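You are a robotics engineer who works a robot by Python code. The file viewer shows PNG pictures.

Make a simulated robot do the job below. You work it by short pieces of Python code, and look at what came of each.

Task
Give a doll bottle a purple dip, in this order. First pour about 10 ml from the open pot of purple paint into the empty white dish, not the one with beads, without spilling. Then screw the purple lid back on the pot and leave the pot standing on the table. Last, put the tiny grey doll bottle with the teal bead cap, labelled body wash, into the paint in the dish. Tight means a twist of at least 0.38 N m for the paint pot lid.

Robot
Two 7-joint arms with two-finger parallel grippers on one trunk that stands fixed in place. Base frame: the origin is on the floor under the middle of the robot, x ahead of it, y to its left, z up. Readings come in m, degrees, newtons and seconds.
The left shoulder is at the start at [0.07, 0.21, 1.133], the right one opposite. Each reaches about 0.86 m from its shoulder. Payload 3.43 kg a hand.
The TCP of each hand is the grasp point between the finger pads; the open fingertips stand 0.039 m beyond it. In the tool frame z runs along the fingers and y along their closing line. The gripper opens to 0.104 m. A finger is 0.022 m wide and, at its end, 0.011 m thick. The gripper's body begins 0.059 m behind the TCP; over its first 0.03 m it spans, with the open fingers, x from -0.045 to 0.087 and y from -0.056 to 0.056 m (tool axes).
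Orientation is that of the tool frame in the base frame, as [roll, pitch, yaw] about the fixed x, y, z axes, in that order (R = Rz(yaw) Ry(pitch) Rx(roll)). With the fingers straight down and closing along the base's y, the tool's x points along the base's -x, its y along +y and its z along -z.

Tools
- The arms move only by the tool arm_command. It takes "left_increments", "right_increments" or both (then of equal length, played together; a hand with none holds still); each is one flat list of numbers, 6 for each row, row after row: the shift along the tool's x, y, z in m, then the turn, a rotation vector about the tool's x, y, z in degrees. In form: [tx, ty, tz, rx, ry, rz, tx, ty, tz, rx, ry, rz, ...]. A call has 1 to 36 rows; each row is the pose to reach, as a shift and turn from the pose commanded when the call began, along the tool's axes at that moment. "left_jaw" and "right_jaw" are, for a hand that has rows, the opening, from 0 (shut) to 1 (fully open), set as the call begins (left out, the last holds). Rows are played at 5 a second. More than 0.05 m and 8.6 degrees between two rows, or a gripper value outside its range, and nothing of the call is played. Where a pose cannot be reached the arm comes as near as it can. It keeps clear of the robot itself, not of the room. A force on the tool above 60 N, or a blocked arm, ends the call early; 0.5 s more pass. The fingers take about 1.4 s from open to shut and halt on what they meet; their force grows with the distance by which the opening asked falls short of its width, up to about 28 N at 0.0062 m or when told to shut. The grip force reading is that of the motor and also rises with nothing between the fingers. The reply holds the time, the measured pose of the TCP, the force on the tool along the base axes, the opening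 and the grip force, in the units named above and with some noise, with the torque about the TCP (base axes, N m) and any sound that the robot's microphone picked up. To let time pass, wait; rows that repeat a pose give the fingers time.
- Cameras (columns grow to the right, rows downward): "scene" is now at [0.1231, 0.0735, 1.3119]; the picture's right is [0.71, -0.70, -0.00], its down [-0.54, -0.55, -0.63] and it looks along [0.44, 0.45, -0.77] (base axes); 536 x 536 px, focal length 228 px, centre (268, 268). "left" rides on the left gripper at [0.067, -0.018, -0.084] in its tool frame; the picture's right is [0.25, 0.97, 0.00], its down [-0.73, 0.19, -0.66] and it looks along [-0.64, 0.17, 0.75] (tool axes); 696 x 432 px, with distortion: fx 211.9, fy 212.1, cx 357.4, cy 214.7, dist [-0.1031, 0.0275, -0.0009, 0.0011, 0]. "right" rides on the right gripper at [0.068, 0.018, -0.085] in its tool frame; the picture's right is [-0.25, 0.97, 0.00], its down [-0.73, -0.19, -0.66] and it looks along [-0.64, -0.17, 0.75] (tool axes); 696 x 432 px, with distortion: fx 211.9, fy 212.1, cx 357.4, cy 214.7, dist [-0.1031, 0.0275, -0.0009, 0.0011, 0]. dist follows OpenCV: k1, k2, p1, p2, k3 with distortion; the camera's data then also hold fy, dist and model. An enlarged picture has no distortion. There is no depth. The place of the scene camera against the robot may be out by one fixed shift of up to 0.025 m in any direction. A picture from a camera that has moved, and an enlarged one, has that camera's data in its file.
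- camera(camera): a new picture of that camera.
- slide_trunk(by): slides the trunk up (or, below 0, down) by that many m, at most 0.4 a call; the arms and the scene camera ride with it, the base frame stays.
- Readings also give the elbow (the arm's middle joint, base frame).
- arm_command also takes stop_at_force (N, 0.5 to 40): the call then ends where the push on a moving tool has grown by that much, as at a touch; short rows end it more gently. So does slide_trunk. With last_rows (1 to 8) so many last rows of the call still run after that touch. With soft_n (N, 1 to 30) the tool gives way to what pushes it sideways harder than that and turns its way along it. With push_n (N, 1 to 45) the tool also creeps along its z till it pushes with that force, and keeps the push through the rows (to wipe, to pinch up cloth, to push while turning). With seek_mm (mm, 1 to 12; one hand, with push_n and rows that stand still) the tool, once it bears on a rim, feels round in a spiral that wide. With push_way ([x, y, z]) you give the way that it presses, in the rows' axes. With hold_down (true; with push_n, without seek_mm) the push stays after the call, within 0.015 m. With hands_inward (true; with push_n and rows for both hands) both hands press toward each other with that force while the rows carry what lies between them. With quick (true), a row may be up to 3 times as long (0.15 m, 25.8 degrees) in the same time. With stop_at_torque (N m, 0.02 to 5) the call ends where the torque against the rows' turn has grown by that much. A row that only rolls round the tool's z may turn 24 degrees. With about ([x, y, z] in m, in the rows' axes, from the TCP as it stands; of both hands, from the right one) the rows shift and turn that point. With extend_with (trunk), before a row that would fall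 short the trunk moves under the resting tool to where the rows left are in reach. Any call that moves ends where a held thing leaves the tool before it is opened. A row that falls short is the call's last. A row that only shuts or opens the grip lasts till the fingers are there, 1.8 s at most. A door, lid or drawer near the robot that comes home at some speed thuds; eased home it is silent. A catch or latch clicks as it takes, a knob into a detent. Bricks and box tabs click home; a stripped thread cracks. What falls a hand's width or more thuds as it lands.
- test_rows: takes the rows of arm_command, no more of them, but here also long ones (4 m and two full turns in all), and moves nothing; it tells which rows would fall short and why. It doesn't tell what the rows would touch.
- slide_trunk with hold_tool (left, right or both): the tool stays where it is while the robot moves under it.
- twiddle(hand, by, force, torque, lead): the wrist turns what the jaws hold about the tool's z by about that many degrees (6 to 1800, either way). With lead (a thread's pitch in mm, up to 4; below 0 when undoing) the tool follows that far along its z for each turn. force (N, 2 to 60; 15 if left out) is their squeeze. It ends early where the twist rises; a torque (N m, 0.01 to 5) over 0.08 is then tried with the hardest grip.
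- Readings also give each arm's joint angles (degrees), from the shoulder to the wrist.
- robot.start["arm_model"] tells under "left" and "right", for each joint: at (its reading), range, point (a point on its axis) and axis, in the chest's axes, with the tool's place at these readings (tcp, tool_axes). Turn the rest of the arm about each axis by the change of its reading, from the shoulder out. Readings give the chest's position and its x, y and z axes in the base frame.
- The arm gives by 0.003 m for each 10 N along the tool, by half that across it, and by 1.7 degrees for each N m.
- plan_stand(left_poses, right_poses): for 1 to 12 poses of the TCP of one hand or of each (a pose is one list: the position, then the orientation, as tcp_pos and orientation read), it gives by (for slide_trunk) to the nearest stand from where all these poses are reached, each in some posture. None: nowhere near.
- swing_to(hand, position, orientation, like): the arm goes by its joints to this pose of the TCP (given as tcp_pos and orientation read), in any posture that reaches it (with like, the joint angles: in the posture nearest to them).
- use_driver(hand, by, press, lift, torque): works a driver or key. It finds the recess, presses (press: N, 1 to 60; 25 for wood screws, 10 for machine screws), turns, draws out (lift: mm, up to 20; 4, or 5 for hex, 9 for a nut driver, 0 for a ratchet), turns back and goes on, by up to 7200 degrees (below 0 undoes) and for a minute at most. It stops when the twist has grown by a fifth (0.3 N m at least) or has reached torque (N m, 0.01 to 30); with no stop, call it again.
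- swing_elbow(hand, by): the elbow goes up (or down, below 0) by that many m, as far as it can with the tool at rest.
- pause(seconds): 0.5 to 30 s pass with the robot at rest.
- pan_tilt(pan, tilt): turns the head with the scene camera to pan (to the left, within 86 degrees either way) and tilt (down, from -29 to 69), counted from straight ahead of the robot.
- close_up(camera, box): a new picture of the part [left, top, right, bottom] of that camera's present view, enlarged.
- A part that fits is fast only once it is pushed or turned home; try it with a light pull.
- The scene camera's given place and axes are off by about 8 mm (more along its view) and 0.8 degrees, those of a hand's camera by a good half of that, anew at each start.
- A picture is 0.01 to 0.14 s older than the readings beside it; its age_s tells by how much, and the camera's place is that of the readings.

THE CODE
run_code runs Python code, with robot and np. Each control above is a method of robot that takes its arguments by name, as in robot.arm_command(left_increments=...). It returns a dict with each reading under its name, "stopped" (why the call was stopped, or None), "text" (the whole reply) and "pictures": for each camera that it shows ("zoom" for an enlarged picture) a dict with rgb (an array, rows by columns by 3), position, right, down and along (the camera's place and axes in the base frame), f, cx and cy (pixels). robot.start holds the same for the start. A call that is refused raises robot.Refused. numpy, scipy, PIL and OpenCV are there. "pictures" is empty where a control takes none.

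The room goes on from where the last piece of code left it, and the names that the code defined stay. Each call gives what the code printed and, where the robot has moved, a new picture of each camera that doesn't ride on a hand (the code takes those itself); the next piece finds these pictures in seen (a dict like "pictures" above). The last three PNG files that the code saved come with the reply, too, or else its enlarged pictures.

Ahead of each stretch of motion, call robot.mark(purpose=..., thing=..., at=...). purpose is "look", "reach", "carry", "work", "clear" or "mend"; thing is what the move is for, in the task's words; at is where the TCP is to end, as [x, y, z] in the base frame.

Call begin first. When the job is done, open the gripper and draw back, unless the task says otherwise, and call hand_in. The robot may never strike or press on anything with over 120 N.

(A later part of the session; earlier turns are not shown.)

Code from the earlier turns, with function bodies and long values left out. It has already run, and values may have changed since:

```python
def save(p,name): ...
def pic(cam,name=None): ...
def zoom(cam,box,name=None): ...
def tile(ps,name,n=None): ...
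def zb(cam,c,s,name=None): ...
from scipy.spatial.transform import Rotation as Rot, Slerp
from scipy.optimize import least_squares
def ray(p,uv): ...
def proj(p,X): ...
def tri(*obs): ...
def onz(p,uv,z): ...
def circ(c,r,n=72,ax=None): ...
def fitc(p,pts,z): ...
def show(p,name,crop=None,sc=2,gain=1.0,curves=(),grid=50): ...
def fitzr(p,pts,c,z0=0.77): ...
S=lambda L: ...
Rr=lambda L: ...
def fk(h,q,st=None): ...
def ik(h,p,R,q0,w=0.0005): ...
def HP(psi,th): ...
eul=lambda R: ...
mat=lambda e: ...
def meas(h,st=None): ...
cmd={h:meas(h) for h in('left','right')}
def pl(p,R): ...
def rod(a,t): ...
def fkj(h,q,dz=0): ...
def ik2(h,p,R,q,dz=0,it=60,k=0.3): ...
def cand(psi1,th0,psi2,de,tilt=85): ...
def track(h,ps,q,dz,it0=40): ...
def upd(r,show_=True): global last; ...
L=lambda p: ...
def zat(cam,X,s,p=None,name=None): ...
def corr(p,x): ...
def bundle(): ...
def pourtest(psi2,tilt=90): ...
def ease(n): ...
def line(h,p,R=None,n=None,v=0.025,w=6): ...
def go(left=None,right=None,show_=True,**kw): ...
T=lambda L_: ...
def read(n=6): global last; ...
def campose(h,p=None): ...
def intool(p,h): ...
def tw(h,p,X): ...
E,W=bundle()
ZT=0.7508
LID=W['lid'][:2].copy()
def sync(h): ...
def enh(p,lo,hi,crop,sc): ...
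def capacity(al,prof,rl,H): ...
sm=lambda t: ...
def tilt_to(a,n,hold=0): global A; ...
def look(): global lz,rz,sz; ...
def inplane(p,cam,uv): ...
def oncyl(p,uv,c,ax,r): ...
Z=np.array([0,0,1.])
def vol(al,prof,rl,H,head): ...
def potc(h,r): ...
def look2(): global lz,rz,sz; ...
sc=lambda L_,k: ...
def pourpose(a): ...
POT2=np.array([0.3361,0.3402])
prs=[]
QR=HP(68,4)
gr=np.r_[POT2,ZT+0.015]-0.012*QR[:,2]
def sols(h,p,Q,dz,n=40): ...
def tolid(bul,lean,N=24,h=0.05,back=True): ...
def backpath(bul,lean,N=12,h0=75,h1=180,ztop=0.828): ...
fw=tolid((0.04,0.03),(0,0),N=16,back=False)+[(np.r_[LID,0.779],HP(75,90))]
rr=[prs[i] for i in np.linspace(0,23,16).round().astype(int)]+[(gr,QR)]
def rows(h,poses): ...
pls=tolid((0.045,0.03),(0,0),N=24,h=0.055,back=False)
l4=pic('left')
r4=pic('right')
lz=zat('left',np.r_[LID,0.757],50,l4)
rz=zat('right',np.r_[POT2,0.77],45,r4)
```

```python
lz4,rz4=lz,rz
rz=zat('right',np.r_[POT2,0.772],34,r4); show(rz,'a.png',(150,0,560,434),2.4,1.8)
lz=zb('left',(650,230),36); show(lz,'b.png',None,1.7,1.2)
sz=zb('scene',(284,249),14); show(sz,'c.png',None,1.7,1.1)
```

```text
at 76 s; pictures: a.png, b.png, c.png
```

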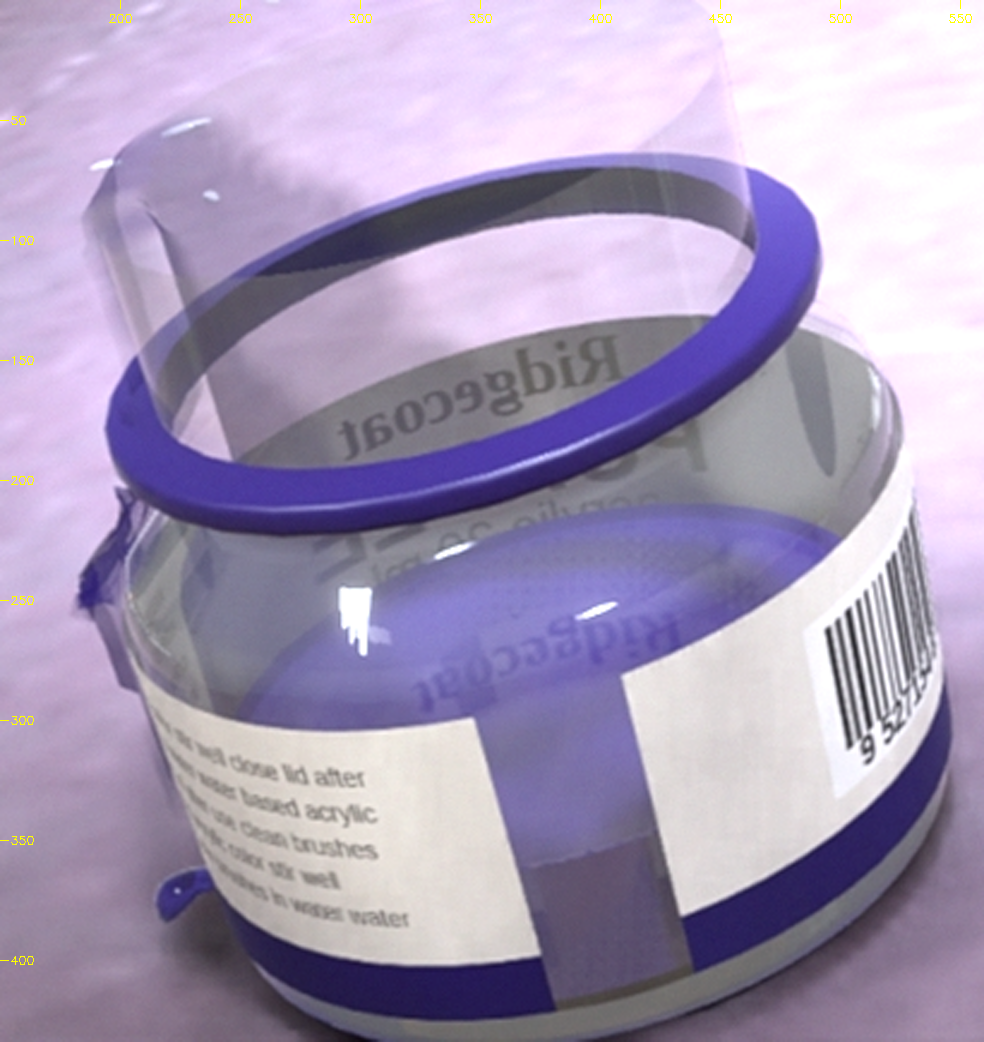

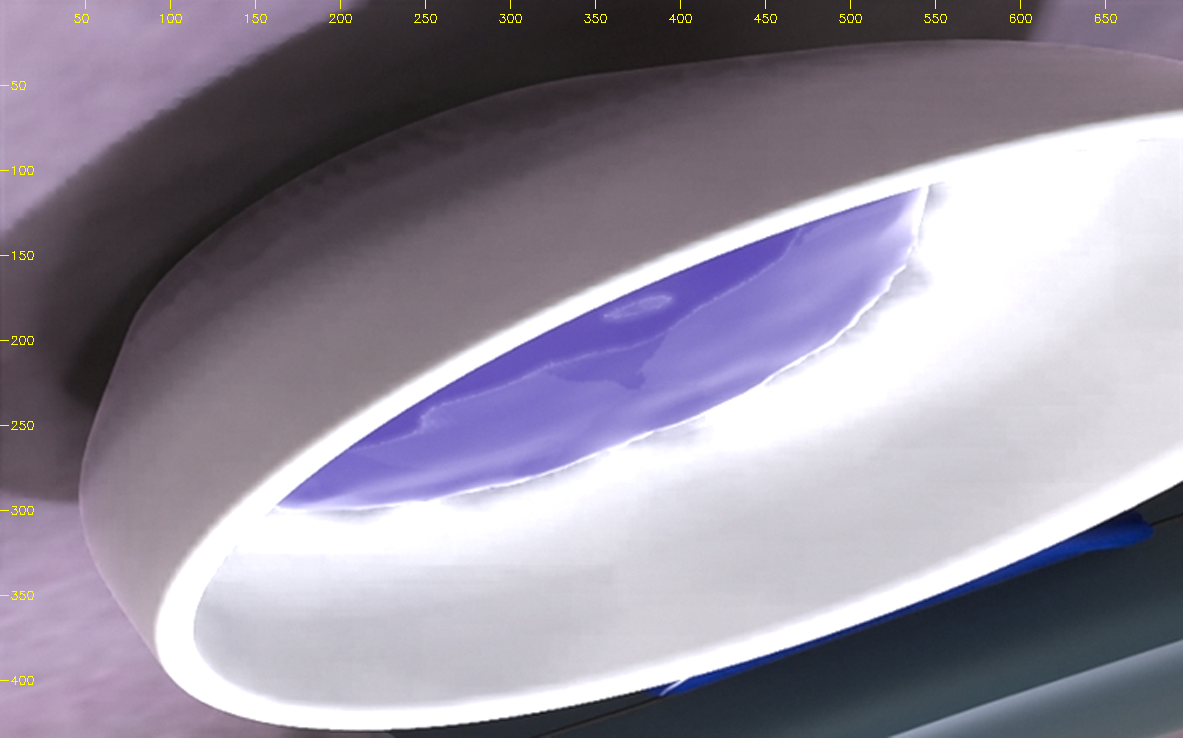

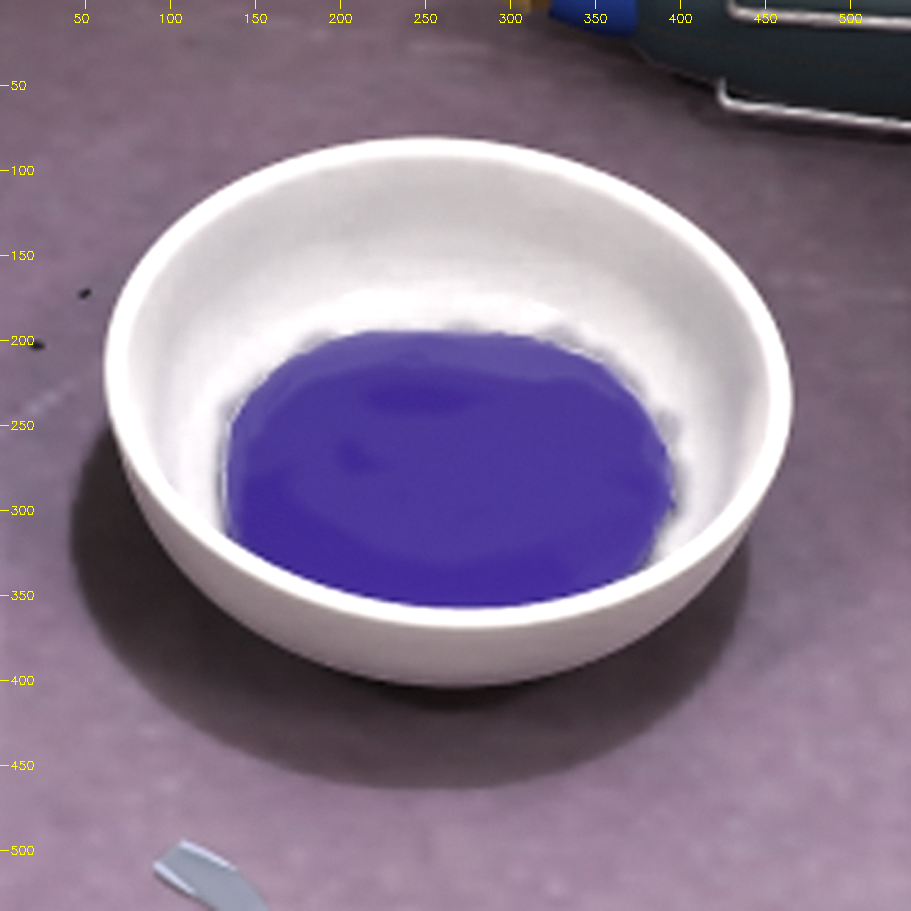

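```python
T2=lambda L_:[(150+x/2.4-.5,y/2.4-.5) for x,y in L_]
pc=corr(rz,E['right']); rpts=T2([(106,420),(820,250),(660,153),(300,518),(600,440),(380,205)])
for z in (0.780,0.7814,0.783): print(z,fitc(pc,rpts,z))
c=fitc(pc,rpts,0.7814)[0][:2]
print('paint',fitzr(pc,T2([(590,855),(670,503),(840,540),(240,715),(400,575)]),c))
print('labeltop',fitzr(pc,T2([(475,717),(622,676),(700,315),(880,370),(300,730),(400,372),(850,540)]),c))
print('bottom',fitzr(pc,T2([(450,1040),(750,978),(900,875),(290,1005)]),c))
print('floor',oncyl(pc,T2([(620,985)])[0],np.r_[c,ZT],Z,0.0185)[0],oncyl(pc,T2([(590,855)])[0],np.r_[c,ZT],Z,0.0185)[0])
pc=corr(lz4,E['left']); lpts=[(272,250),(477,245),(372,155),(378,344)]
for z in (0.758,0.7595,0.761): print(z,fitc(pc,lpts,z))
c=fitc(pc,lpts,0.7595)[0]; print(oncyl(pc,(372,135),np.r_[c[:2],0],Z,0.0186)[0])
print(campose('left'),campose('right'))
rl_=zat('right',np.r_[LID,0.768],24,r4); show(rl_,'a.png',None,2,1.8)
sz=zb('scene',(260,298),14); show(sz,'b.png',None,1.7,1.3)
```

```text
0.78 (array([0.3386, 0.3435, 0.0195]), 0.00041)
0.7814 (array([0.3375, 0.3401, 0.0191]), 0.0004)
0.783 (array([0.3364, 0.3362, 0.0186]), 0.00039)
paint (array([0.761 , 0.0191]), 0.0004)
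labeltop (array([0.7712, 0.0216]), 0.00018)
bottom (array([0.7521, 0.0214]), 0.00032)
floor [-0.0056 -0.0176  0.0017] [-0.0054 -0.0177  0.0097]
0.758 (array([0.2391, 0.4935, 0.0187]), 4e-05)
0.7595 (array([0.2391, 0.4942, 0.0185]), 4e-05)
0.761 (array([0.2391, 0.495 , 0.0183]), 4e-05)
[-0.0005  0.0186  0.7505]
(array([0.2406, 0.4924, 0.8156]), array([[ 0.2614,  0.9652, -0.0031],
       [ 0.9652, -0.2614, -0.0007],
       [-0.0015, -0.0028, -1.    ]])) (array([0.3044, 0.2675, 0.7741]), array([[ 0.0277,  0.9277,  0.3722],
       [ 0.0627, -0.3733,  0.9256],
       [ 0.9976, -0.0023, -0.0685]]))
at 76 s; pictures: a.png, b.png
```

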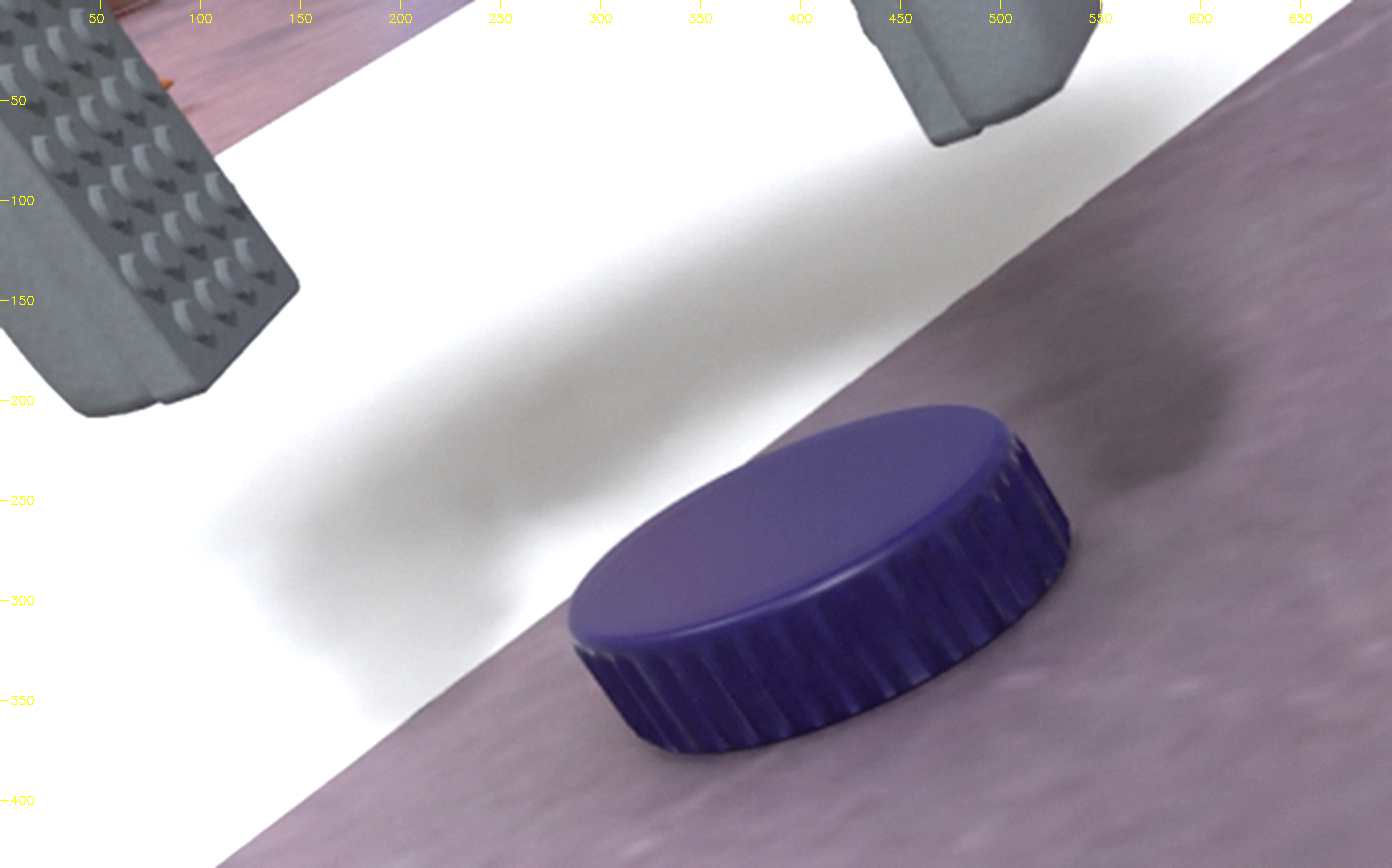

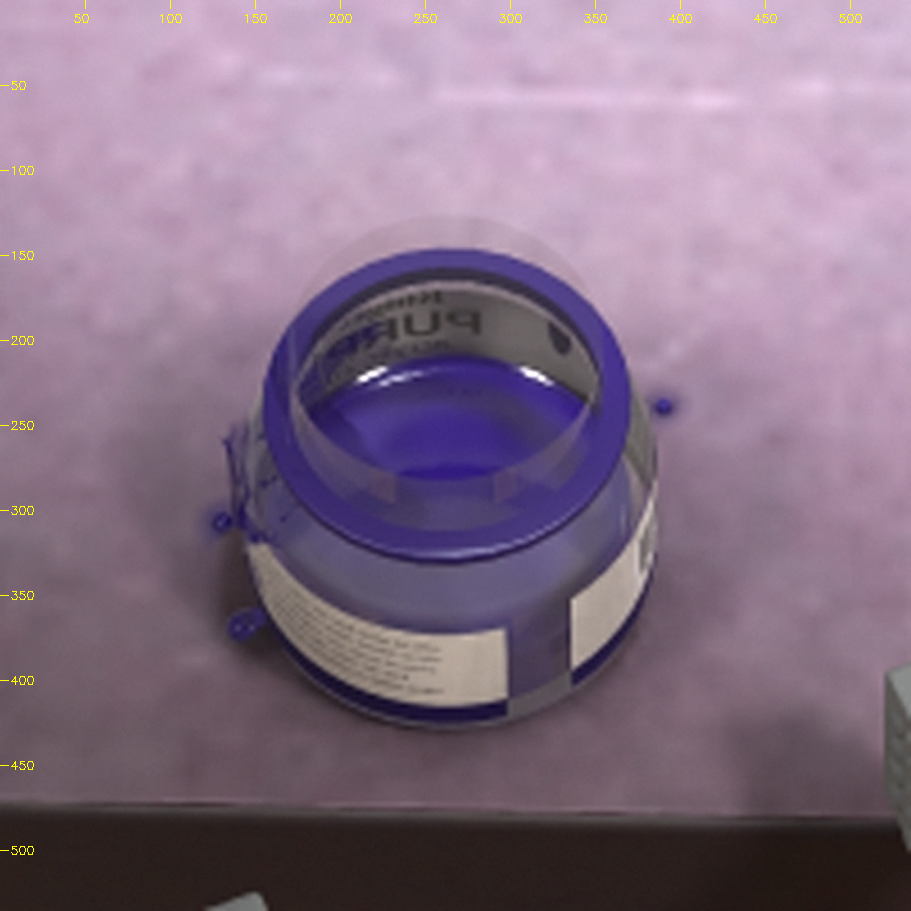

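```python
print(fitc(corr(sz,E['scene']),sc([(263,410),(632,410),(447,248),(445,556)],1.7),0.7814))
sync('left'); sync('right')
gl=np.array([0.2391,0.4942,0.7795]); gr=np.array([0.337,0.339,0.766])-0.012*QR[:,2]
pls=line('left',gl,n=6); prs=line('right',gr,n=6)
print(robot.test_rows(left_increments=rows('left',pls),right_increments=rows('right',prs))['text'])
robot.mark(purpose='reach',thing='purple lid and paint pot',at=L(gl))
r=go(left=pls,right=prs,left_jaw=0.435,right_jaw=0.53)
print(campose('left')[0]-cmd['left'][0],campose('right')[0]-cmd['right'][0])
lz=zb('left',(360,190),50); rz=zb('right',(355,190),50); tile([lz,rz],'a.png')
rl_=zat('right',np.r_[LID,0.762],30); show(rl_,'b.png',None,1.6,1.8)
```

```text
(array([0.3367, 0.3392, 0.0187]), 0.00017)
every row is in reach
t 77.3 stopped None
left [0.2411, 0.4946, 0.7797] [-179.9, 0.2, 75.0] [0.1, 0.3, 0.2] [-0.02, -0.01, -0.02] 0.0447 0.1 [83.5, 99.3, -104.6, 122.3, -71.5, -10.2, 6.2]
right [0.3317, 0.3298, 0.7664] [-178.4, -86.1, 66.6] [-0.7, 0.0, 0.6] [0.0, 0.01, 0.02] 0.0547 0.0 [28.0, -4.8, -95.3, 81.8, 22.8, -10.4, -151.6]
chest [0.003, 0.0025, 1.1341] {"left joints allow a turn about the tool's z of": [170.0, -160.0], "right joints allow a turn about the tool's z of": [80.0, -60.0]}
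left err [0.002  0.0004 0.0002] [-0.1673  0.1484 -0.0002]
right err [-0.0008  0.0019 -0.0004] [0.1348 0.0631 0.1962]
[-0.0001  0.0004 -0.0001] [-0.0009  0.0011 -0.0001]
at 77 s; pictures: scene, a.png, b.png
```

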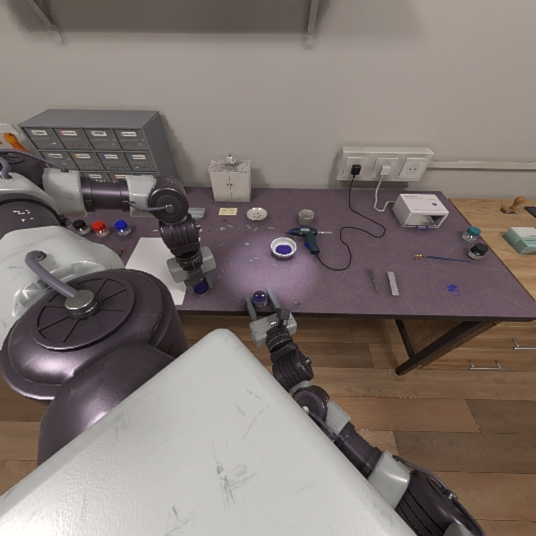

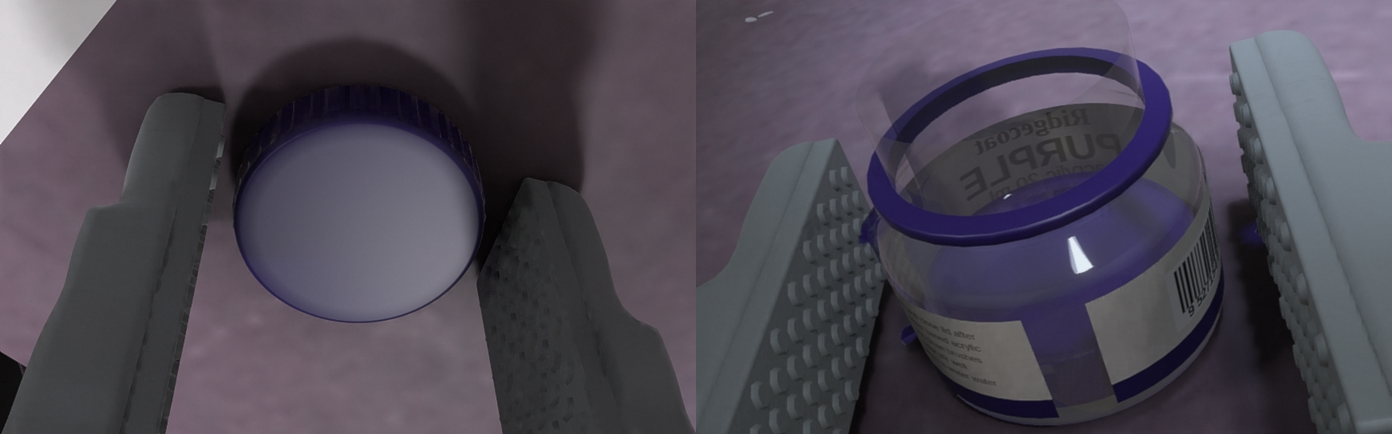

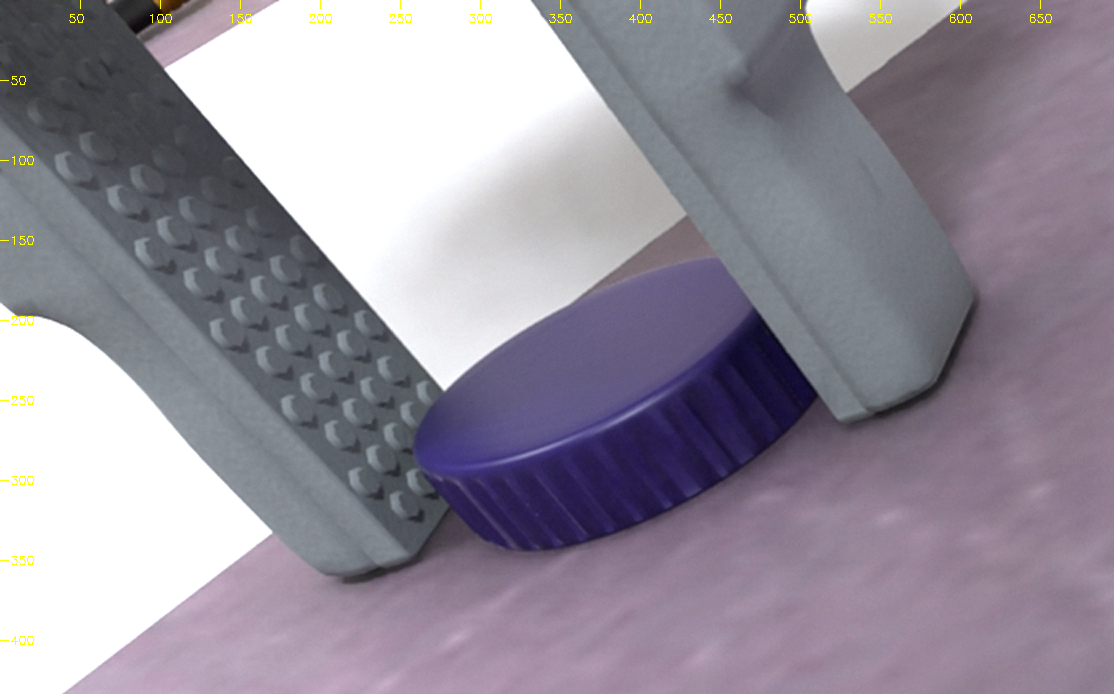

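```python
t,Q=campose('left'); c=fitc(corr(lz,E['left']),[(235,222),(484,222),(358,115),(358,323)],0.7595)[0]; print(Q.T@(np.r_[c[:2],0.7595]-t),c[2])
r=go(left=[cmd['left']],right=[cmd['right']],left_jaw=0.25,right_jaw=0.0)
lz=zb('left',(360,190),50); rz=zb('right',(355,185),50); tile([lz,rz],'a.png')
sz=zb('scene',(260,298),14); show(sz,'b.png',None,1.7,1.3)
tl=campose('left'); tr=campose('right'); print(tl,tr)
```

```text
[ 0.0006 -0.0008  0.02  ] 0.018365562817013223
t 78.5 stopped None
left [0.2412, 0.4945, 0.7798] [-180.0, 0.2, 75.1] [-0.4, 0.1, 0.0] [0.0, 0.03, -0.01] 0.0373 28.1 [83.5, 99.3, -104.6, 122.2, -71.5, -10.1, 6.1]
right [0.3319, 0.3297, 0.7665] [-177.0, -85.7, 65.2] [-0.1, -0.8, -0.5] [0.01, 0.0, 0.0] 0.0421 27.1 [28.0, -4.8, -95.3, 81.9, 22.6, -10.8, -151.4]
chest [0.0029, 0.0023, 1.1341] {'left_mean force': [-0.24, -0.05, 0.32], 'right_mean force': [0.0, 0.05, 0.07], "left joints allow a turn about the tool's z of": [170.0, -160.0], "right joints allow a turn about the tool's z of": [80.0, -60.0]}
left err [0.0021 0.0003 0.0003] [-0.1932  0.0516  0.1   ]
right err [-0.0006  0.0018 -0.0003] [-0.189   0.3183  0.1921]
(array([0.2391, 0.4946, 0.7794]), array([[ 0.2599,  0.9656, -0.006 ],
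       [ 0.9656, -0.2599, -0.0039],
       [-0.0053, -0.0048, -1.    ]])) (array([0.3316, 0.3291, 0.7672]), array([[ 0.0334,  0.9275,  0.3722],
       [ 0.0683, -0.3737,  0.925 ],
       [ 0.9971, -0.0054, -0.0758]]))
at 79 s; pictures: scene, a.png, b.png
```

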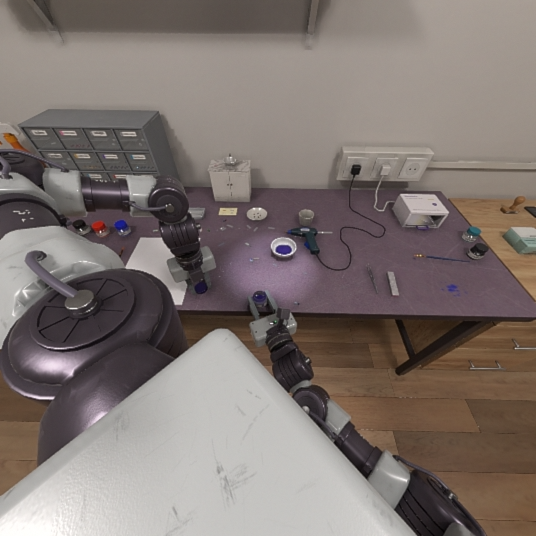

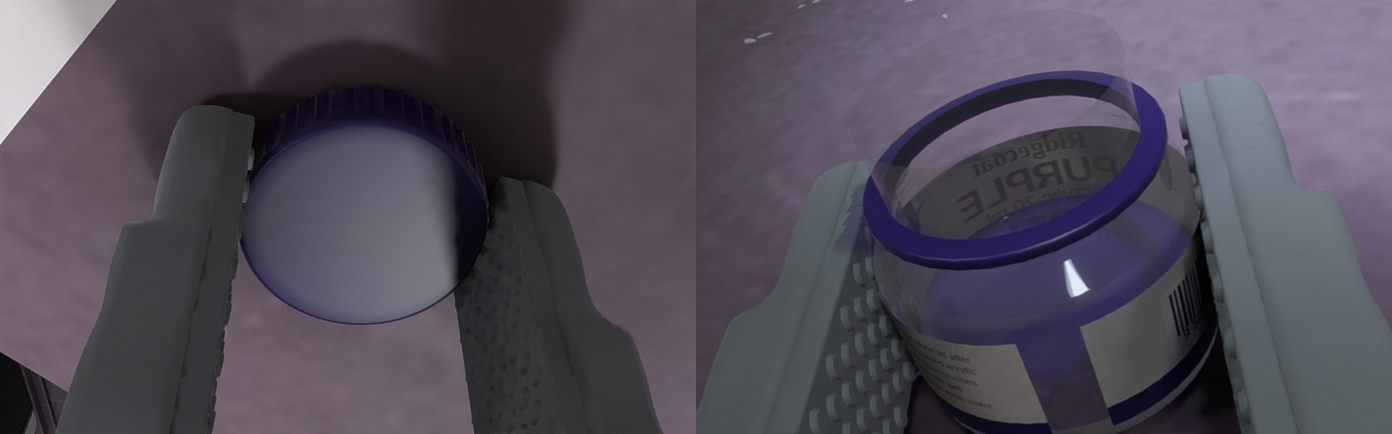

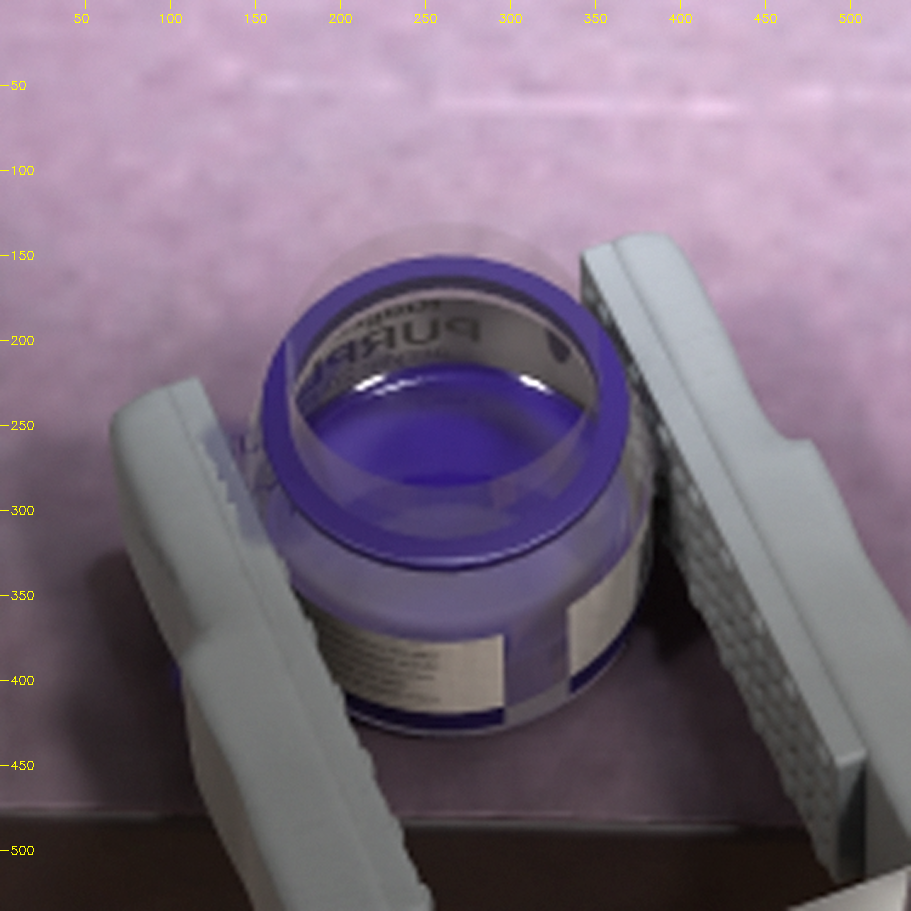

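```python
POT2=fitc(corr(sz,E['scene']),sc([(260,415),(629,415),(445,255),(442,563)],1.7),0.7814)[0][:2]; print(POT2)
c=fitc(corr(lz,E['left']),[(239,224),(488,224),(362,117),(362,325)],0.7595)[0]; LID_T=tl[1].T@(np.r_[c[:2],0.7595]-tl[0]); print(LID_T)
rz_pot=rz; lz_lid=lz
sync('left'); LID=cmd['left'][0][:2].copy()
for bul in ((0.0,0.0),(0.02,0.015),(0.04,0.03)):
    ps=backpath(bul,(0,0),N=22,h1=184,ztop=0.828); tx=robot.test_rows(left_increments=rows('left',ps))['text']; print(bul,tx)
ps=backpath((0.02,0.015),(0,0),N=22,h1=184,ztop=0.828)
if robot.test_rows(left_increments=rows('left',ps))['text'].startswith('every'):
    robot.mark(purpose='carry',thing='purple lid',at=L(np.r_[POT2,0.814]))
    r=go(left=ps)
    print(campose('left')[0]-cmd['left'][0])
    lz=zb('left',(360,178),45); rz=zb('right',(352,168),50); show(lz,'a.png',None,1.8,1.6); show(rz,'b.png',None,1.8,1.8)
    sz=zb('scene',(260,296),14); show(sz,'c.png',None,1.7,1.5)
```

```text
[0.3364 0.3395]
[ 0.0004 -0.0002  0.0199]
(0.0, 0.0) every row is in reach
(0.02, 0.015) every row is in reach
(0.04, 0.03) every row is in reach
t 83.3 stopped None
left [0.3367, 0.3395, 0.8287] [-179.6, 0.1, -176.0] [0.1, 0.9, 0.2] [-0.01, 0.01, 0.01] 0.0373 27.9 [103.2, 68.2, -115.6, 135.0, -76.8, -5.9, 159.1]
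right [0.3318, 0.3298, 0.7665] [-177.4, -85.8, 65.5] [-0.8, 0.7, -0.8] [-0.01, 0.03, 0.02] 0.042 27.1 [27.9, -4.8, -95.0, 82.1, 22.4, -11.0, -151.8]
chest [0.0029, 0.0024, 1.134] {"left joints allow a turn about the tool's z of": [330.0, -10.0]}
left err [ 0.0003 -0.      0.0007] [-0.392  -0.1277 -0.0003]
[ 0.0002  0.     -0.0001]
at 84 s; pictures: scene, a.png, b.png, c.png
```

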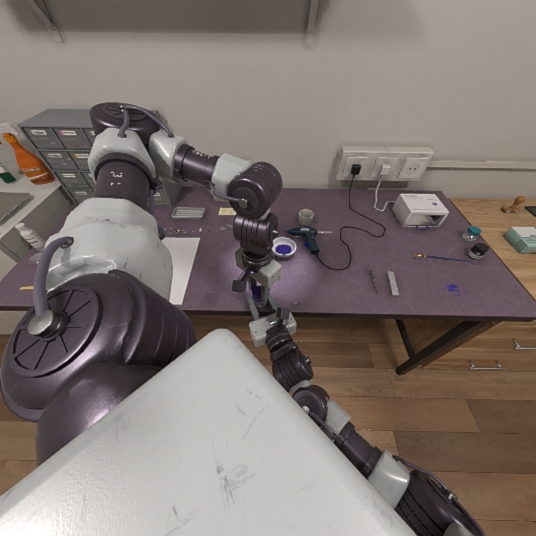

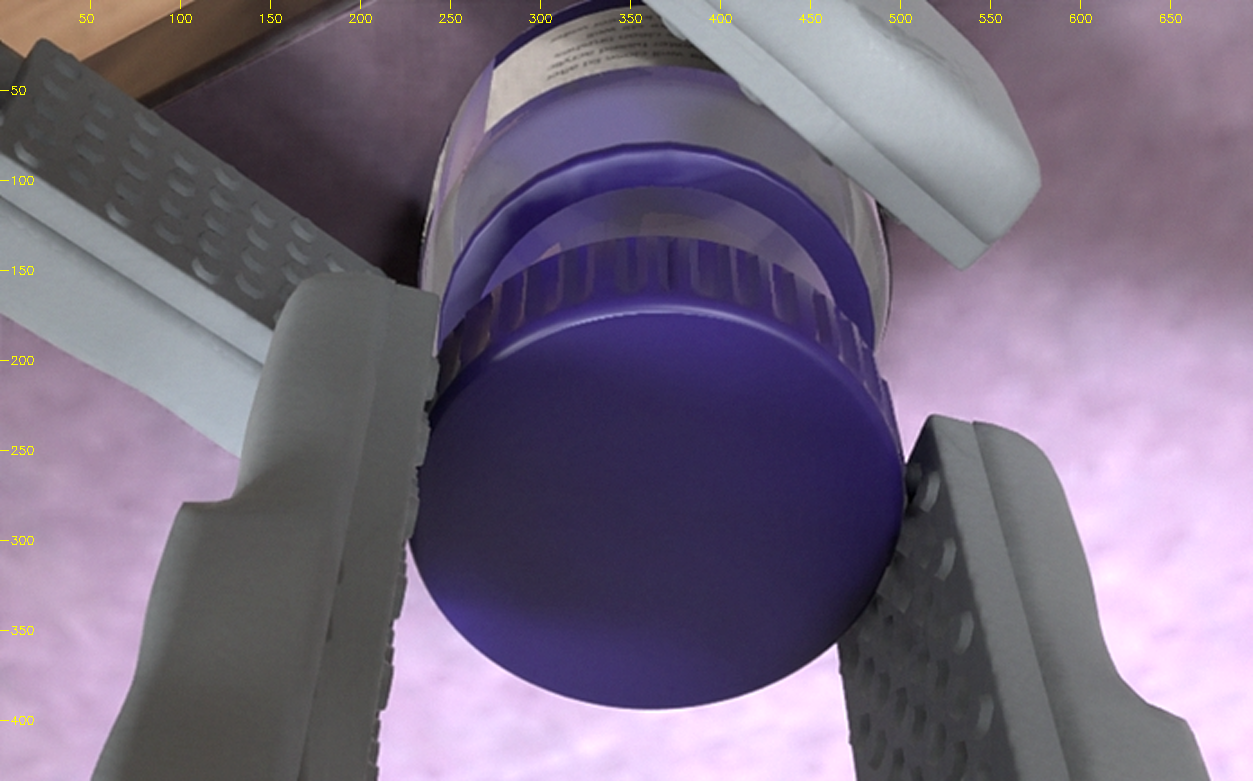

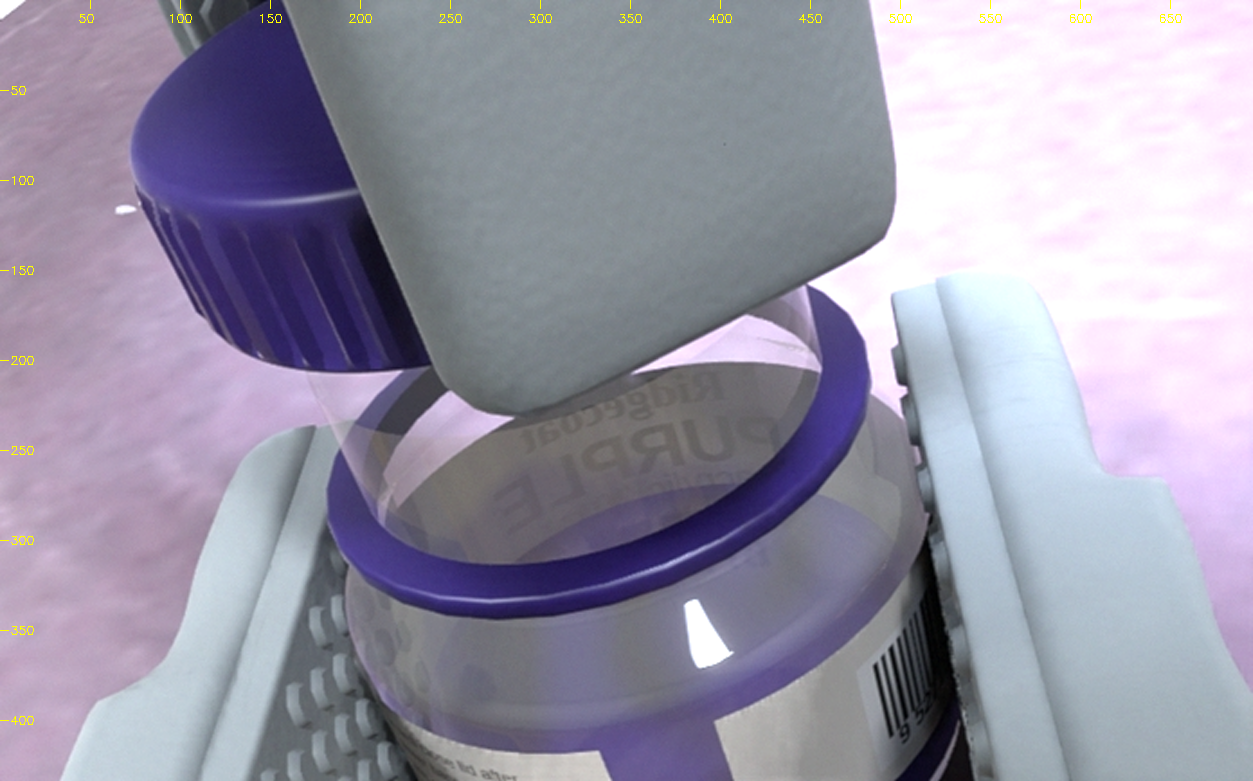

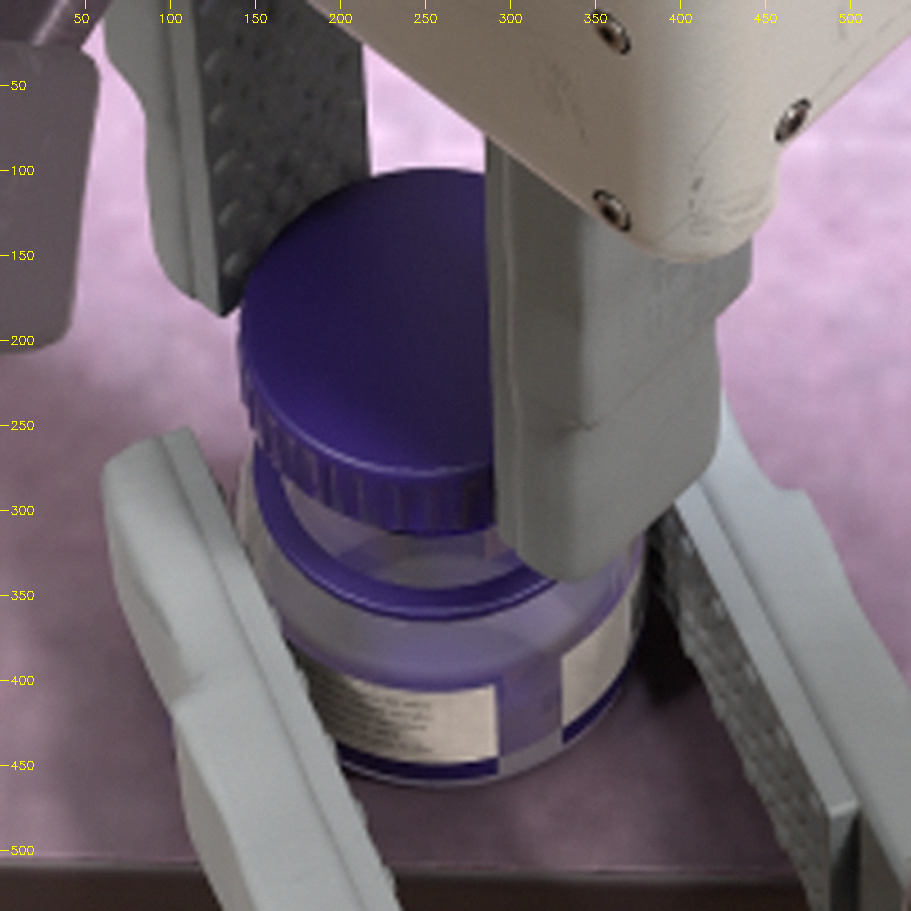

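```python
pL=corr(lz,E['left']);pR=corr(rz,E['right']);pS=corr(sz,E['scene'])
ringL=sc([(445,325),(480,243),(560,174),(660,152),(760,172),(835,235),(872,320)],1.8)
ringR=sc([(328,490),(870,375),(520,600),(700,548),(385,570),(825,295),(385,390)],1.8)
ringS=sc([(254,455),(290,548),(360,600),(440,613),(540,585)],1.7)
lidL=sc([(410,530),(903,500),(655,304),(655,710),(480,650),(835,648)],1.8)
lidS=sc([(239,330),(430,168),(440,471),(300,430),(300,212)],1.7)
lidR=sc([(131,150),(265,3),(180,62),(270,205),(355,197),(175,192)],1.8)
def fitr(p,pts,z,r):
    P=np.array([onz(p,q,z) for q in pts])[:,:2]; s=least_squares(lambda x:np.linalg.norm(P-x,axis=1)-r,POT2); return s.x
for nm,p,a,b in (('L',pL,ringL,lidL),('R',pR,ringR,lidR),('S',pS,ringS,lidS)):
    c=fitc(p,a,0.7814); print(nm,c)
    rr_={'L':0.0184,'R':c[0][2],'S':0.0186}[nm]; c=fitr(p,a,0.7814,rr_)
    for z in (0.806,0.807,0.808,0.809): print('   ',z,fitr(p,b,z,rr_-0.0001)-c,fitc(p,b,z)[0][2].round(4))
```

```text
L (array([0.3375, 0.3399, 0.0183]), 0.00016)
    0.806 [ 0.0004 -0.0003] 0.0185
    0.807 [-0.0003 -0.0005] 0.0184
    0.808 [-0.001  -0.0008] 0.0182
    0.809 [-0.0017 -0.0011] 0.018
R (array([0.3363, 0.3405, 0.0184]), 0.00037)
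    0.806 [-0.0015  0.0045] 0.0199
    0.807 [-0.0013  0.0015] 0.0193
    0.808 [-0.001  -0.0016] 0.0187
    0.809 [-0.0008 -0.0047] 0.018
S (array([0.3368, 0.3398, 0.0188]), 0.00019)
    0.806 [0.0001 0.0005] 0.018
    0.807 [-0.0003 -0.0001] 0.0179
    0.808 [-0.0007 -0.0006] 0.0179
    0.809 [-0.0011 -0.0012] 0.0179
at 84 s; pictures: none, as the robot has not moved
```

```python
sync('left'); p0_,R0_=cmd['left']; off=np.array([0.0008,0.0006,0])
R1_=Rot.from_rotvec([0.2,0.1,0],degrees=True).as_matrix()@R0_
ps=[(p0_+off-[0,0,d],R1_) for d in (0.003,0.006,0.008,0.0095,0.011,0.012,0.013,0.014,0.015,0.016,0.017,0.018)]
robot.mark(purpose='carry',thing='purple lid',at=L(p0_+off-[0,0,0.013]))
r=go(left=ps,stop_at_force=4); cmd['left']=(campose('left')[0],R1_); print(cmd['left'][0])
def look3():
    global lz,rz,sz
    lz=zb('left',(360,185),45); rz=zb('right',(352,172),50); show(lz,'a.png',None,1.5,1.6); show(rz,'b.png',None,1.5,1.8)
    sz=zb('scene',(260,297),14); show(sz,'c.png',None,1.3,1.5)
look3()
```

```text
t 85.7 stopped stopped in row 7 (left hand): the force on the tool changed by as much as was asked; the commanded pose now lies on the row's line, as far along as the tool got
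left [0.3363, 0.3399, 0.8178] [179.9, 0.1, -176.1] [-0.6, -0.9, 0.1] [-0.08, -0.04, 0.01] 0.0373 27.5 [101.3, 67.4, -116.0, 134.0, -75.9, -7.8, 158.6]
right [0.332, 0.3297, 0.7664] [-175.4, -85.9, 63.5] [0.2, -1.1, 0.8] [0.08, 0.02, 0.01] 0.042 27.3 [27.8, -4.8, -95.0, 82.1, 22.4, -10.8, -151.7]
chest [0.0031, 0.0023, 1.134] {"left joints allow a turn about the tool's z of": [330.0, -10.0], 'stopped in row 7 (left hand)': "the force on the tool changed by as much as was asked; the commanded pose now lies on the row's line, as far along as the tool got"}
left err [-0.0011 -0.0002  0.0079] [-0.0934 -0.1927 -0.1002]
[0.3376 0.3413 0.8178]
at 86 s; pictures: scene, a.png, b.png, c.png
```

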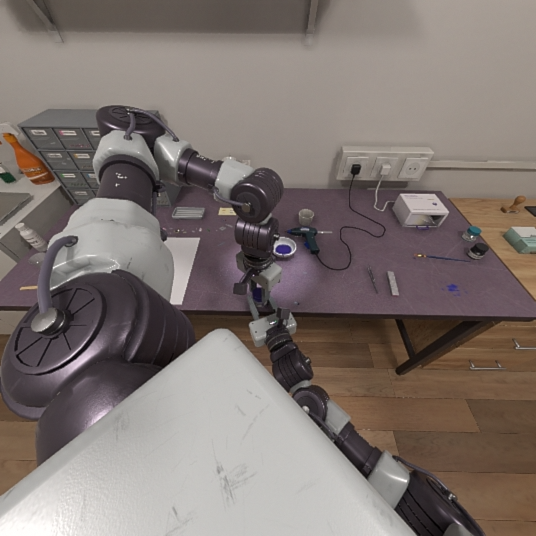

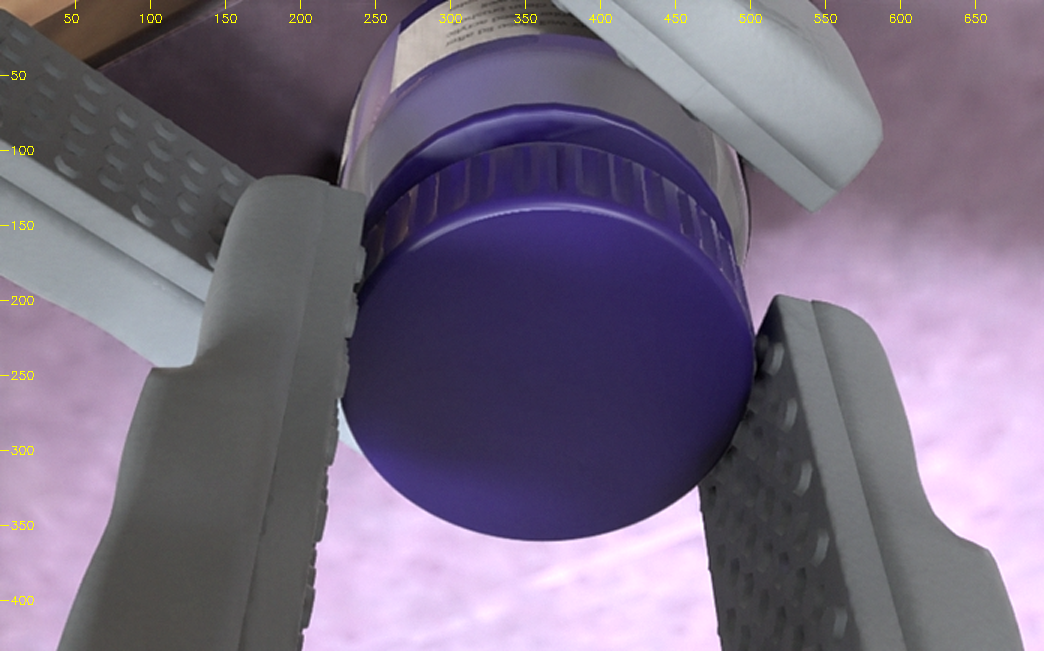

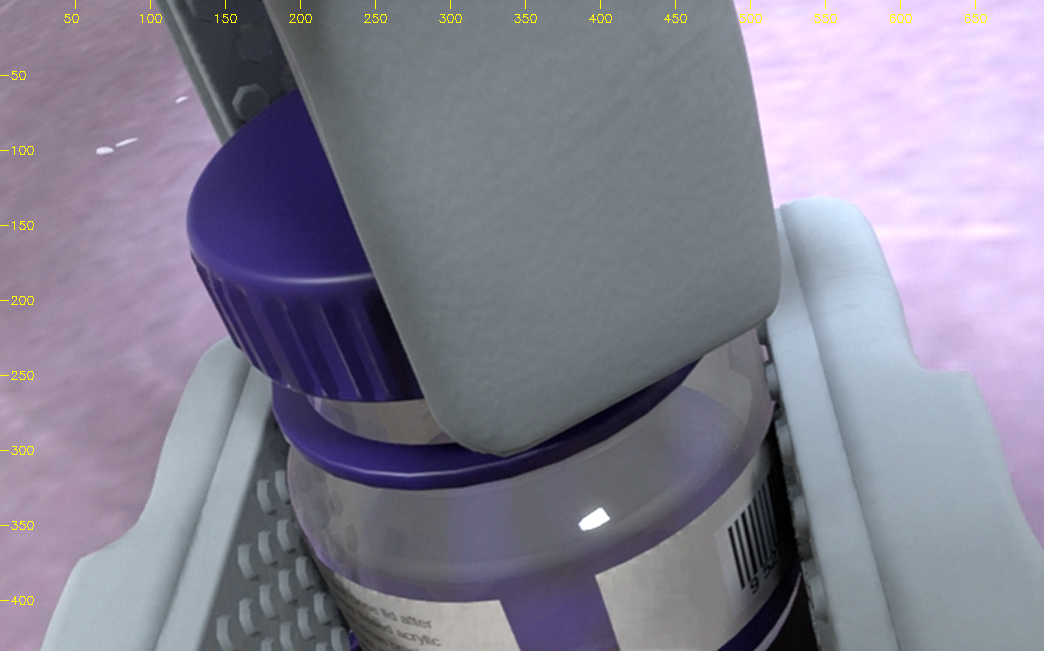

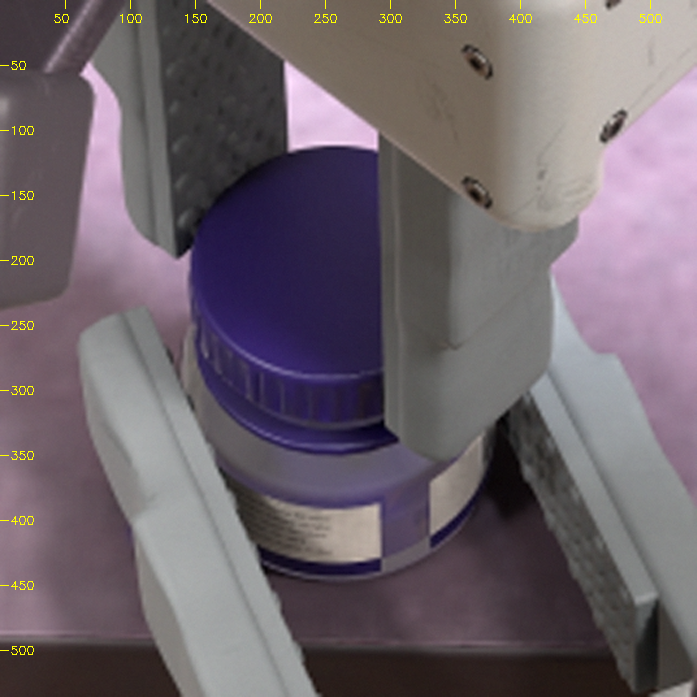

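```python
def turn(angs,**kw):
    inc=[]
    for a in angs: inc+=[0,0,0,0,0,float(a)]
    r=upd(robot.arm_command(left_increments=inc,**kw)); cmd['left']=campose('left'); print(cmd['left'][0]); return r
angs=np.cumsum([6]+[12]*14+[9]*3+[6.2]*18)
inc=[x for a in angs for x in (0,0,0.004*a/360,0,0,float(a))]
tx=robot.test_rows(left_increments=L(inc))['text']; print(angs[-1],tx)
robot.mark(purpose='work',thing='screw the purple lid on the pot',at=L(cmd['left'][0]-[0,0,0.004]))
if tx.startswith('every'):
    r=turn(angs,push_n=4,stop_at_torque=0.2); look3()
```

```text
312.5999999999998 every row is in reach
t 92.0 stopped stopped in row 28 (left hand): the torque grew by the amount asked; the commanded pose is now the measured one
left [0.3359, 0.3402, 0.8143] [179.7, 0.2, -66.8] [-1.3, 0.1, 0.4] [0.04, 0.02, -0.36] 0.0373 28.3 [91.1, 68.8, -103.0, 133.6, -81.2, -8.0, -92.6]
right [0.3318, 0.3299, 0.7665] [-175.4, -85.7, 63.7] [1.2, 1.2, 1.1] [0.01, 0.04, 0.34] 0.042 27.4 [28.0, -4.8, -95.0, 82.2, 22.1, -11.0, -151.5]
chest [0.0031, 0.0023, 1.134] {"left joints allow a turn about the tool's z of": [80.0, -260.0], 'stopped in row 28 (left hand)': 'the torque grew by the amount asked; the commanded pose is now the measured one'}
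[0.3367 0.3407 0.8153]
at 92 s; pictures: scene, a.png, b.png, c.png
```

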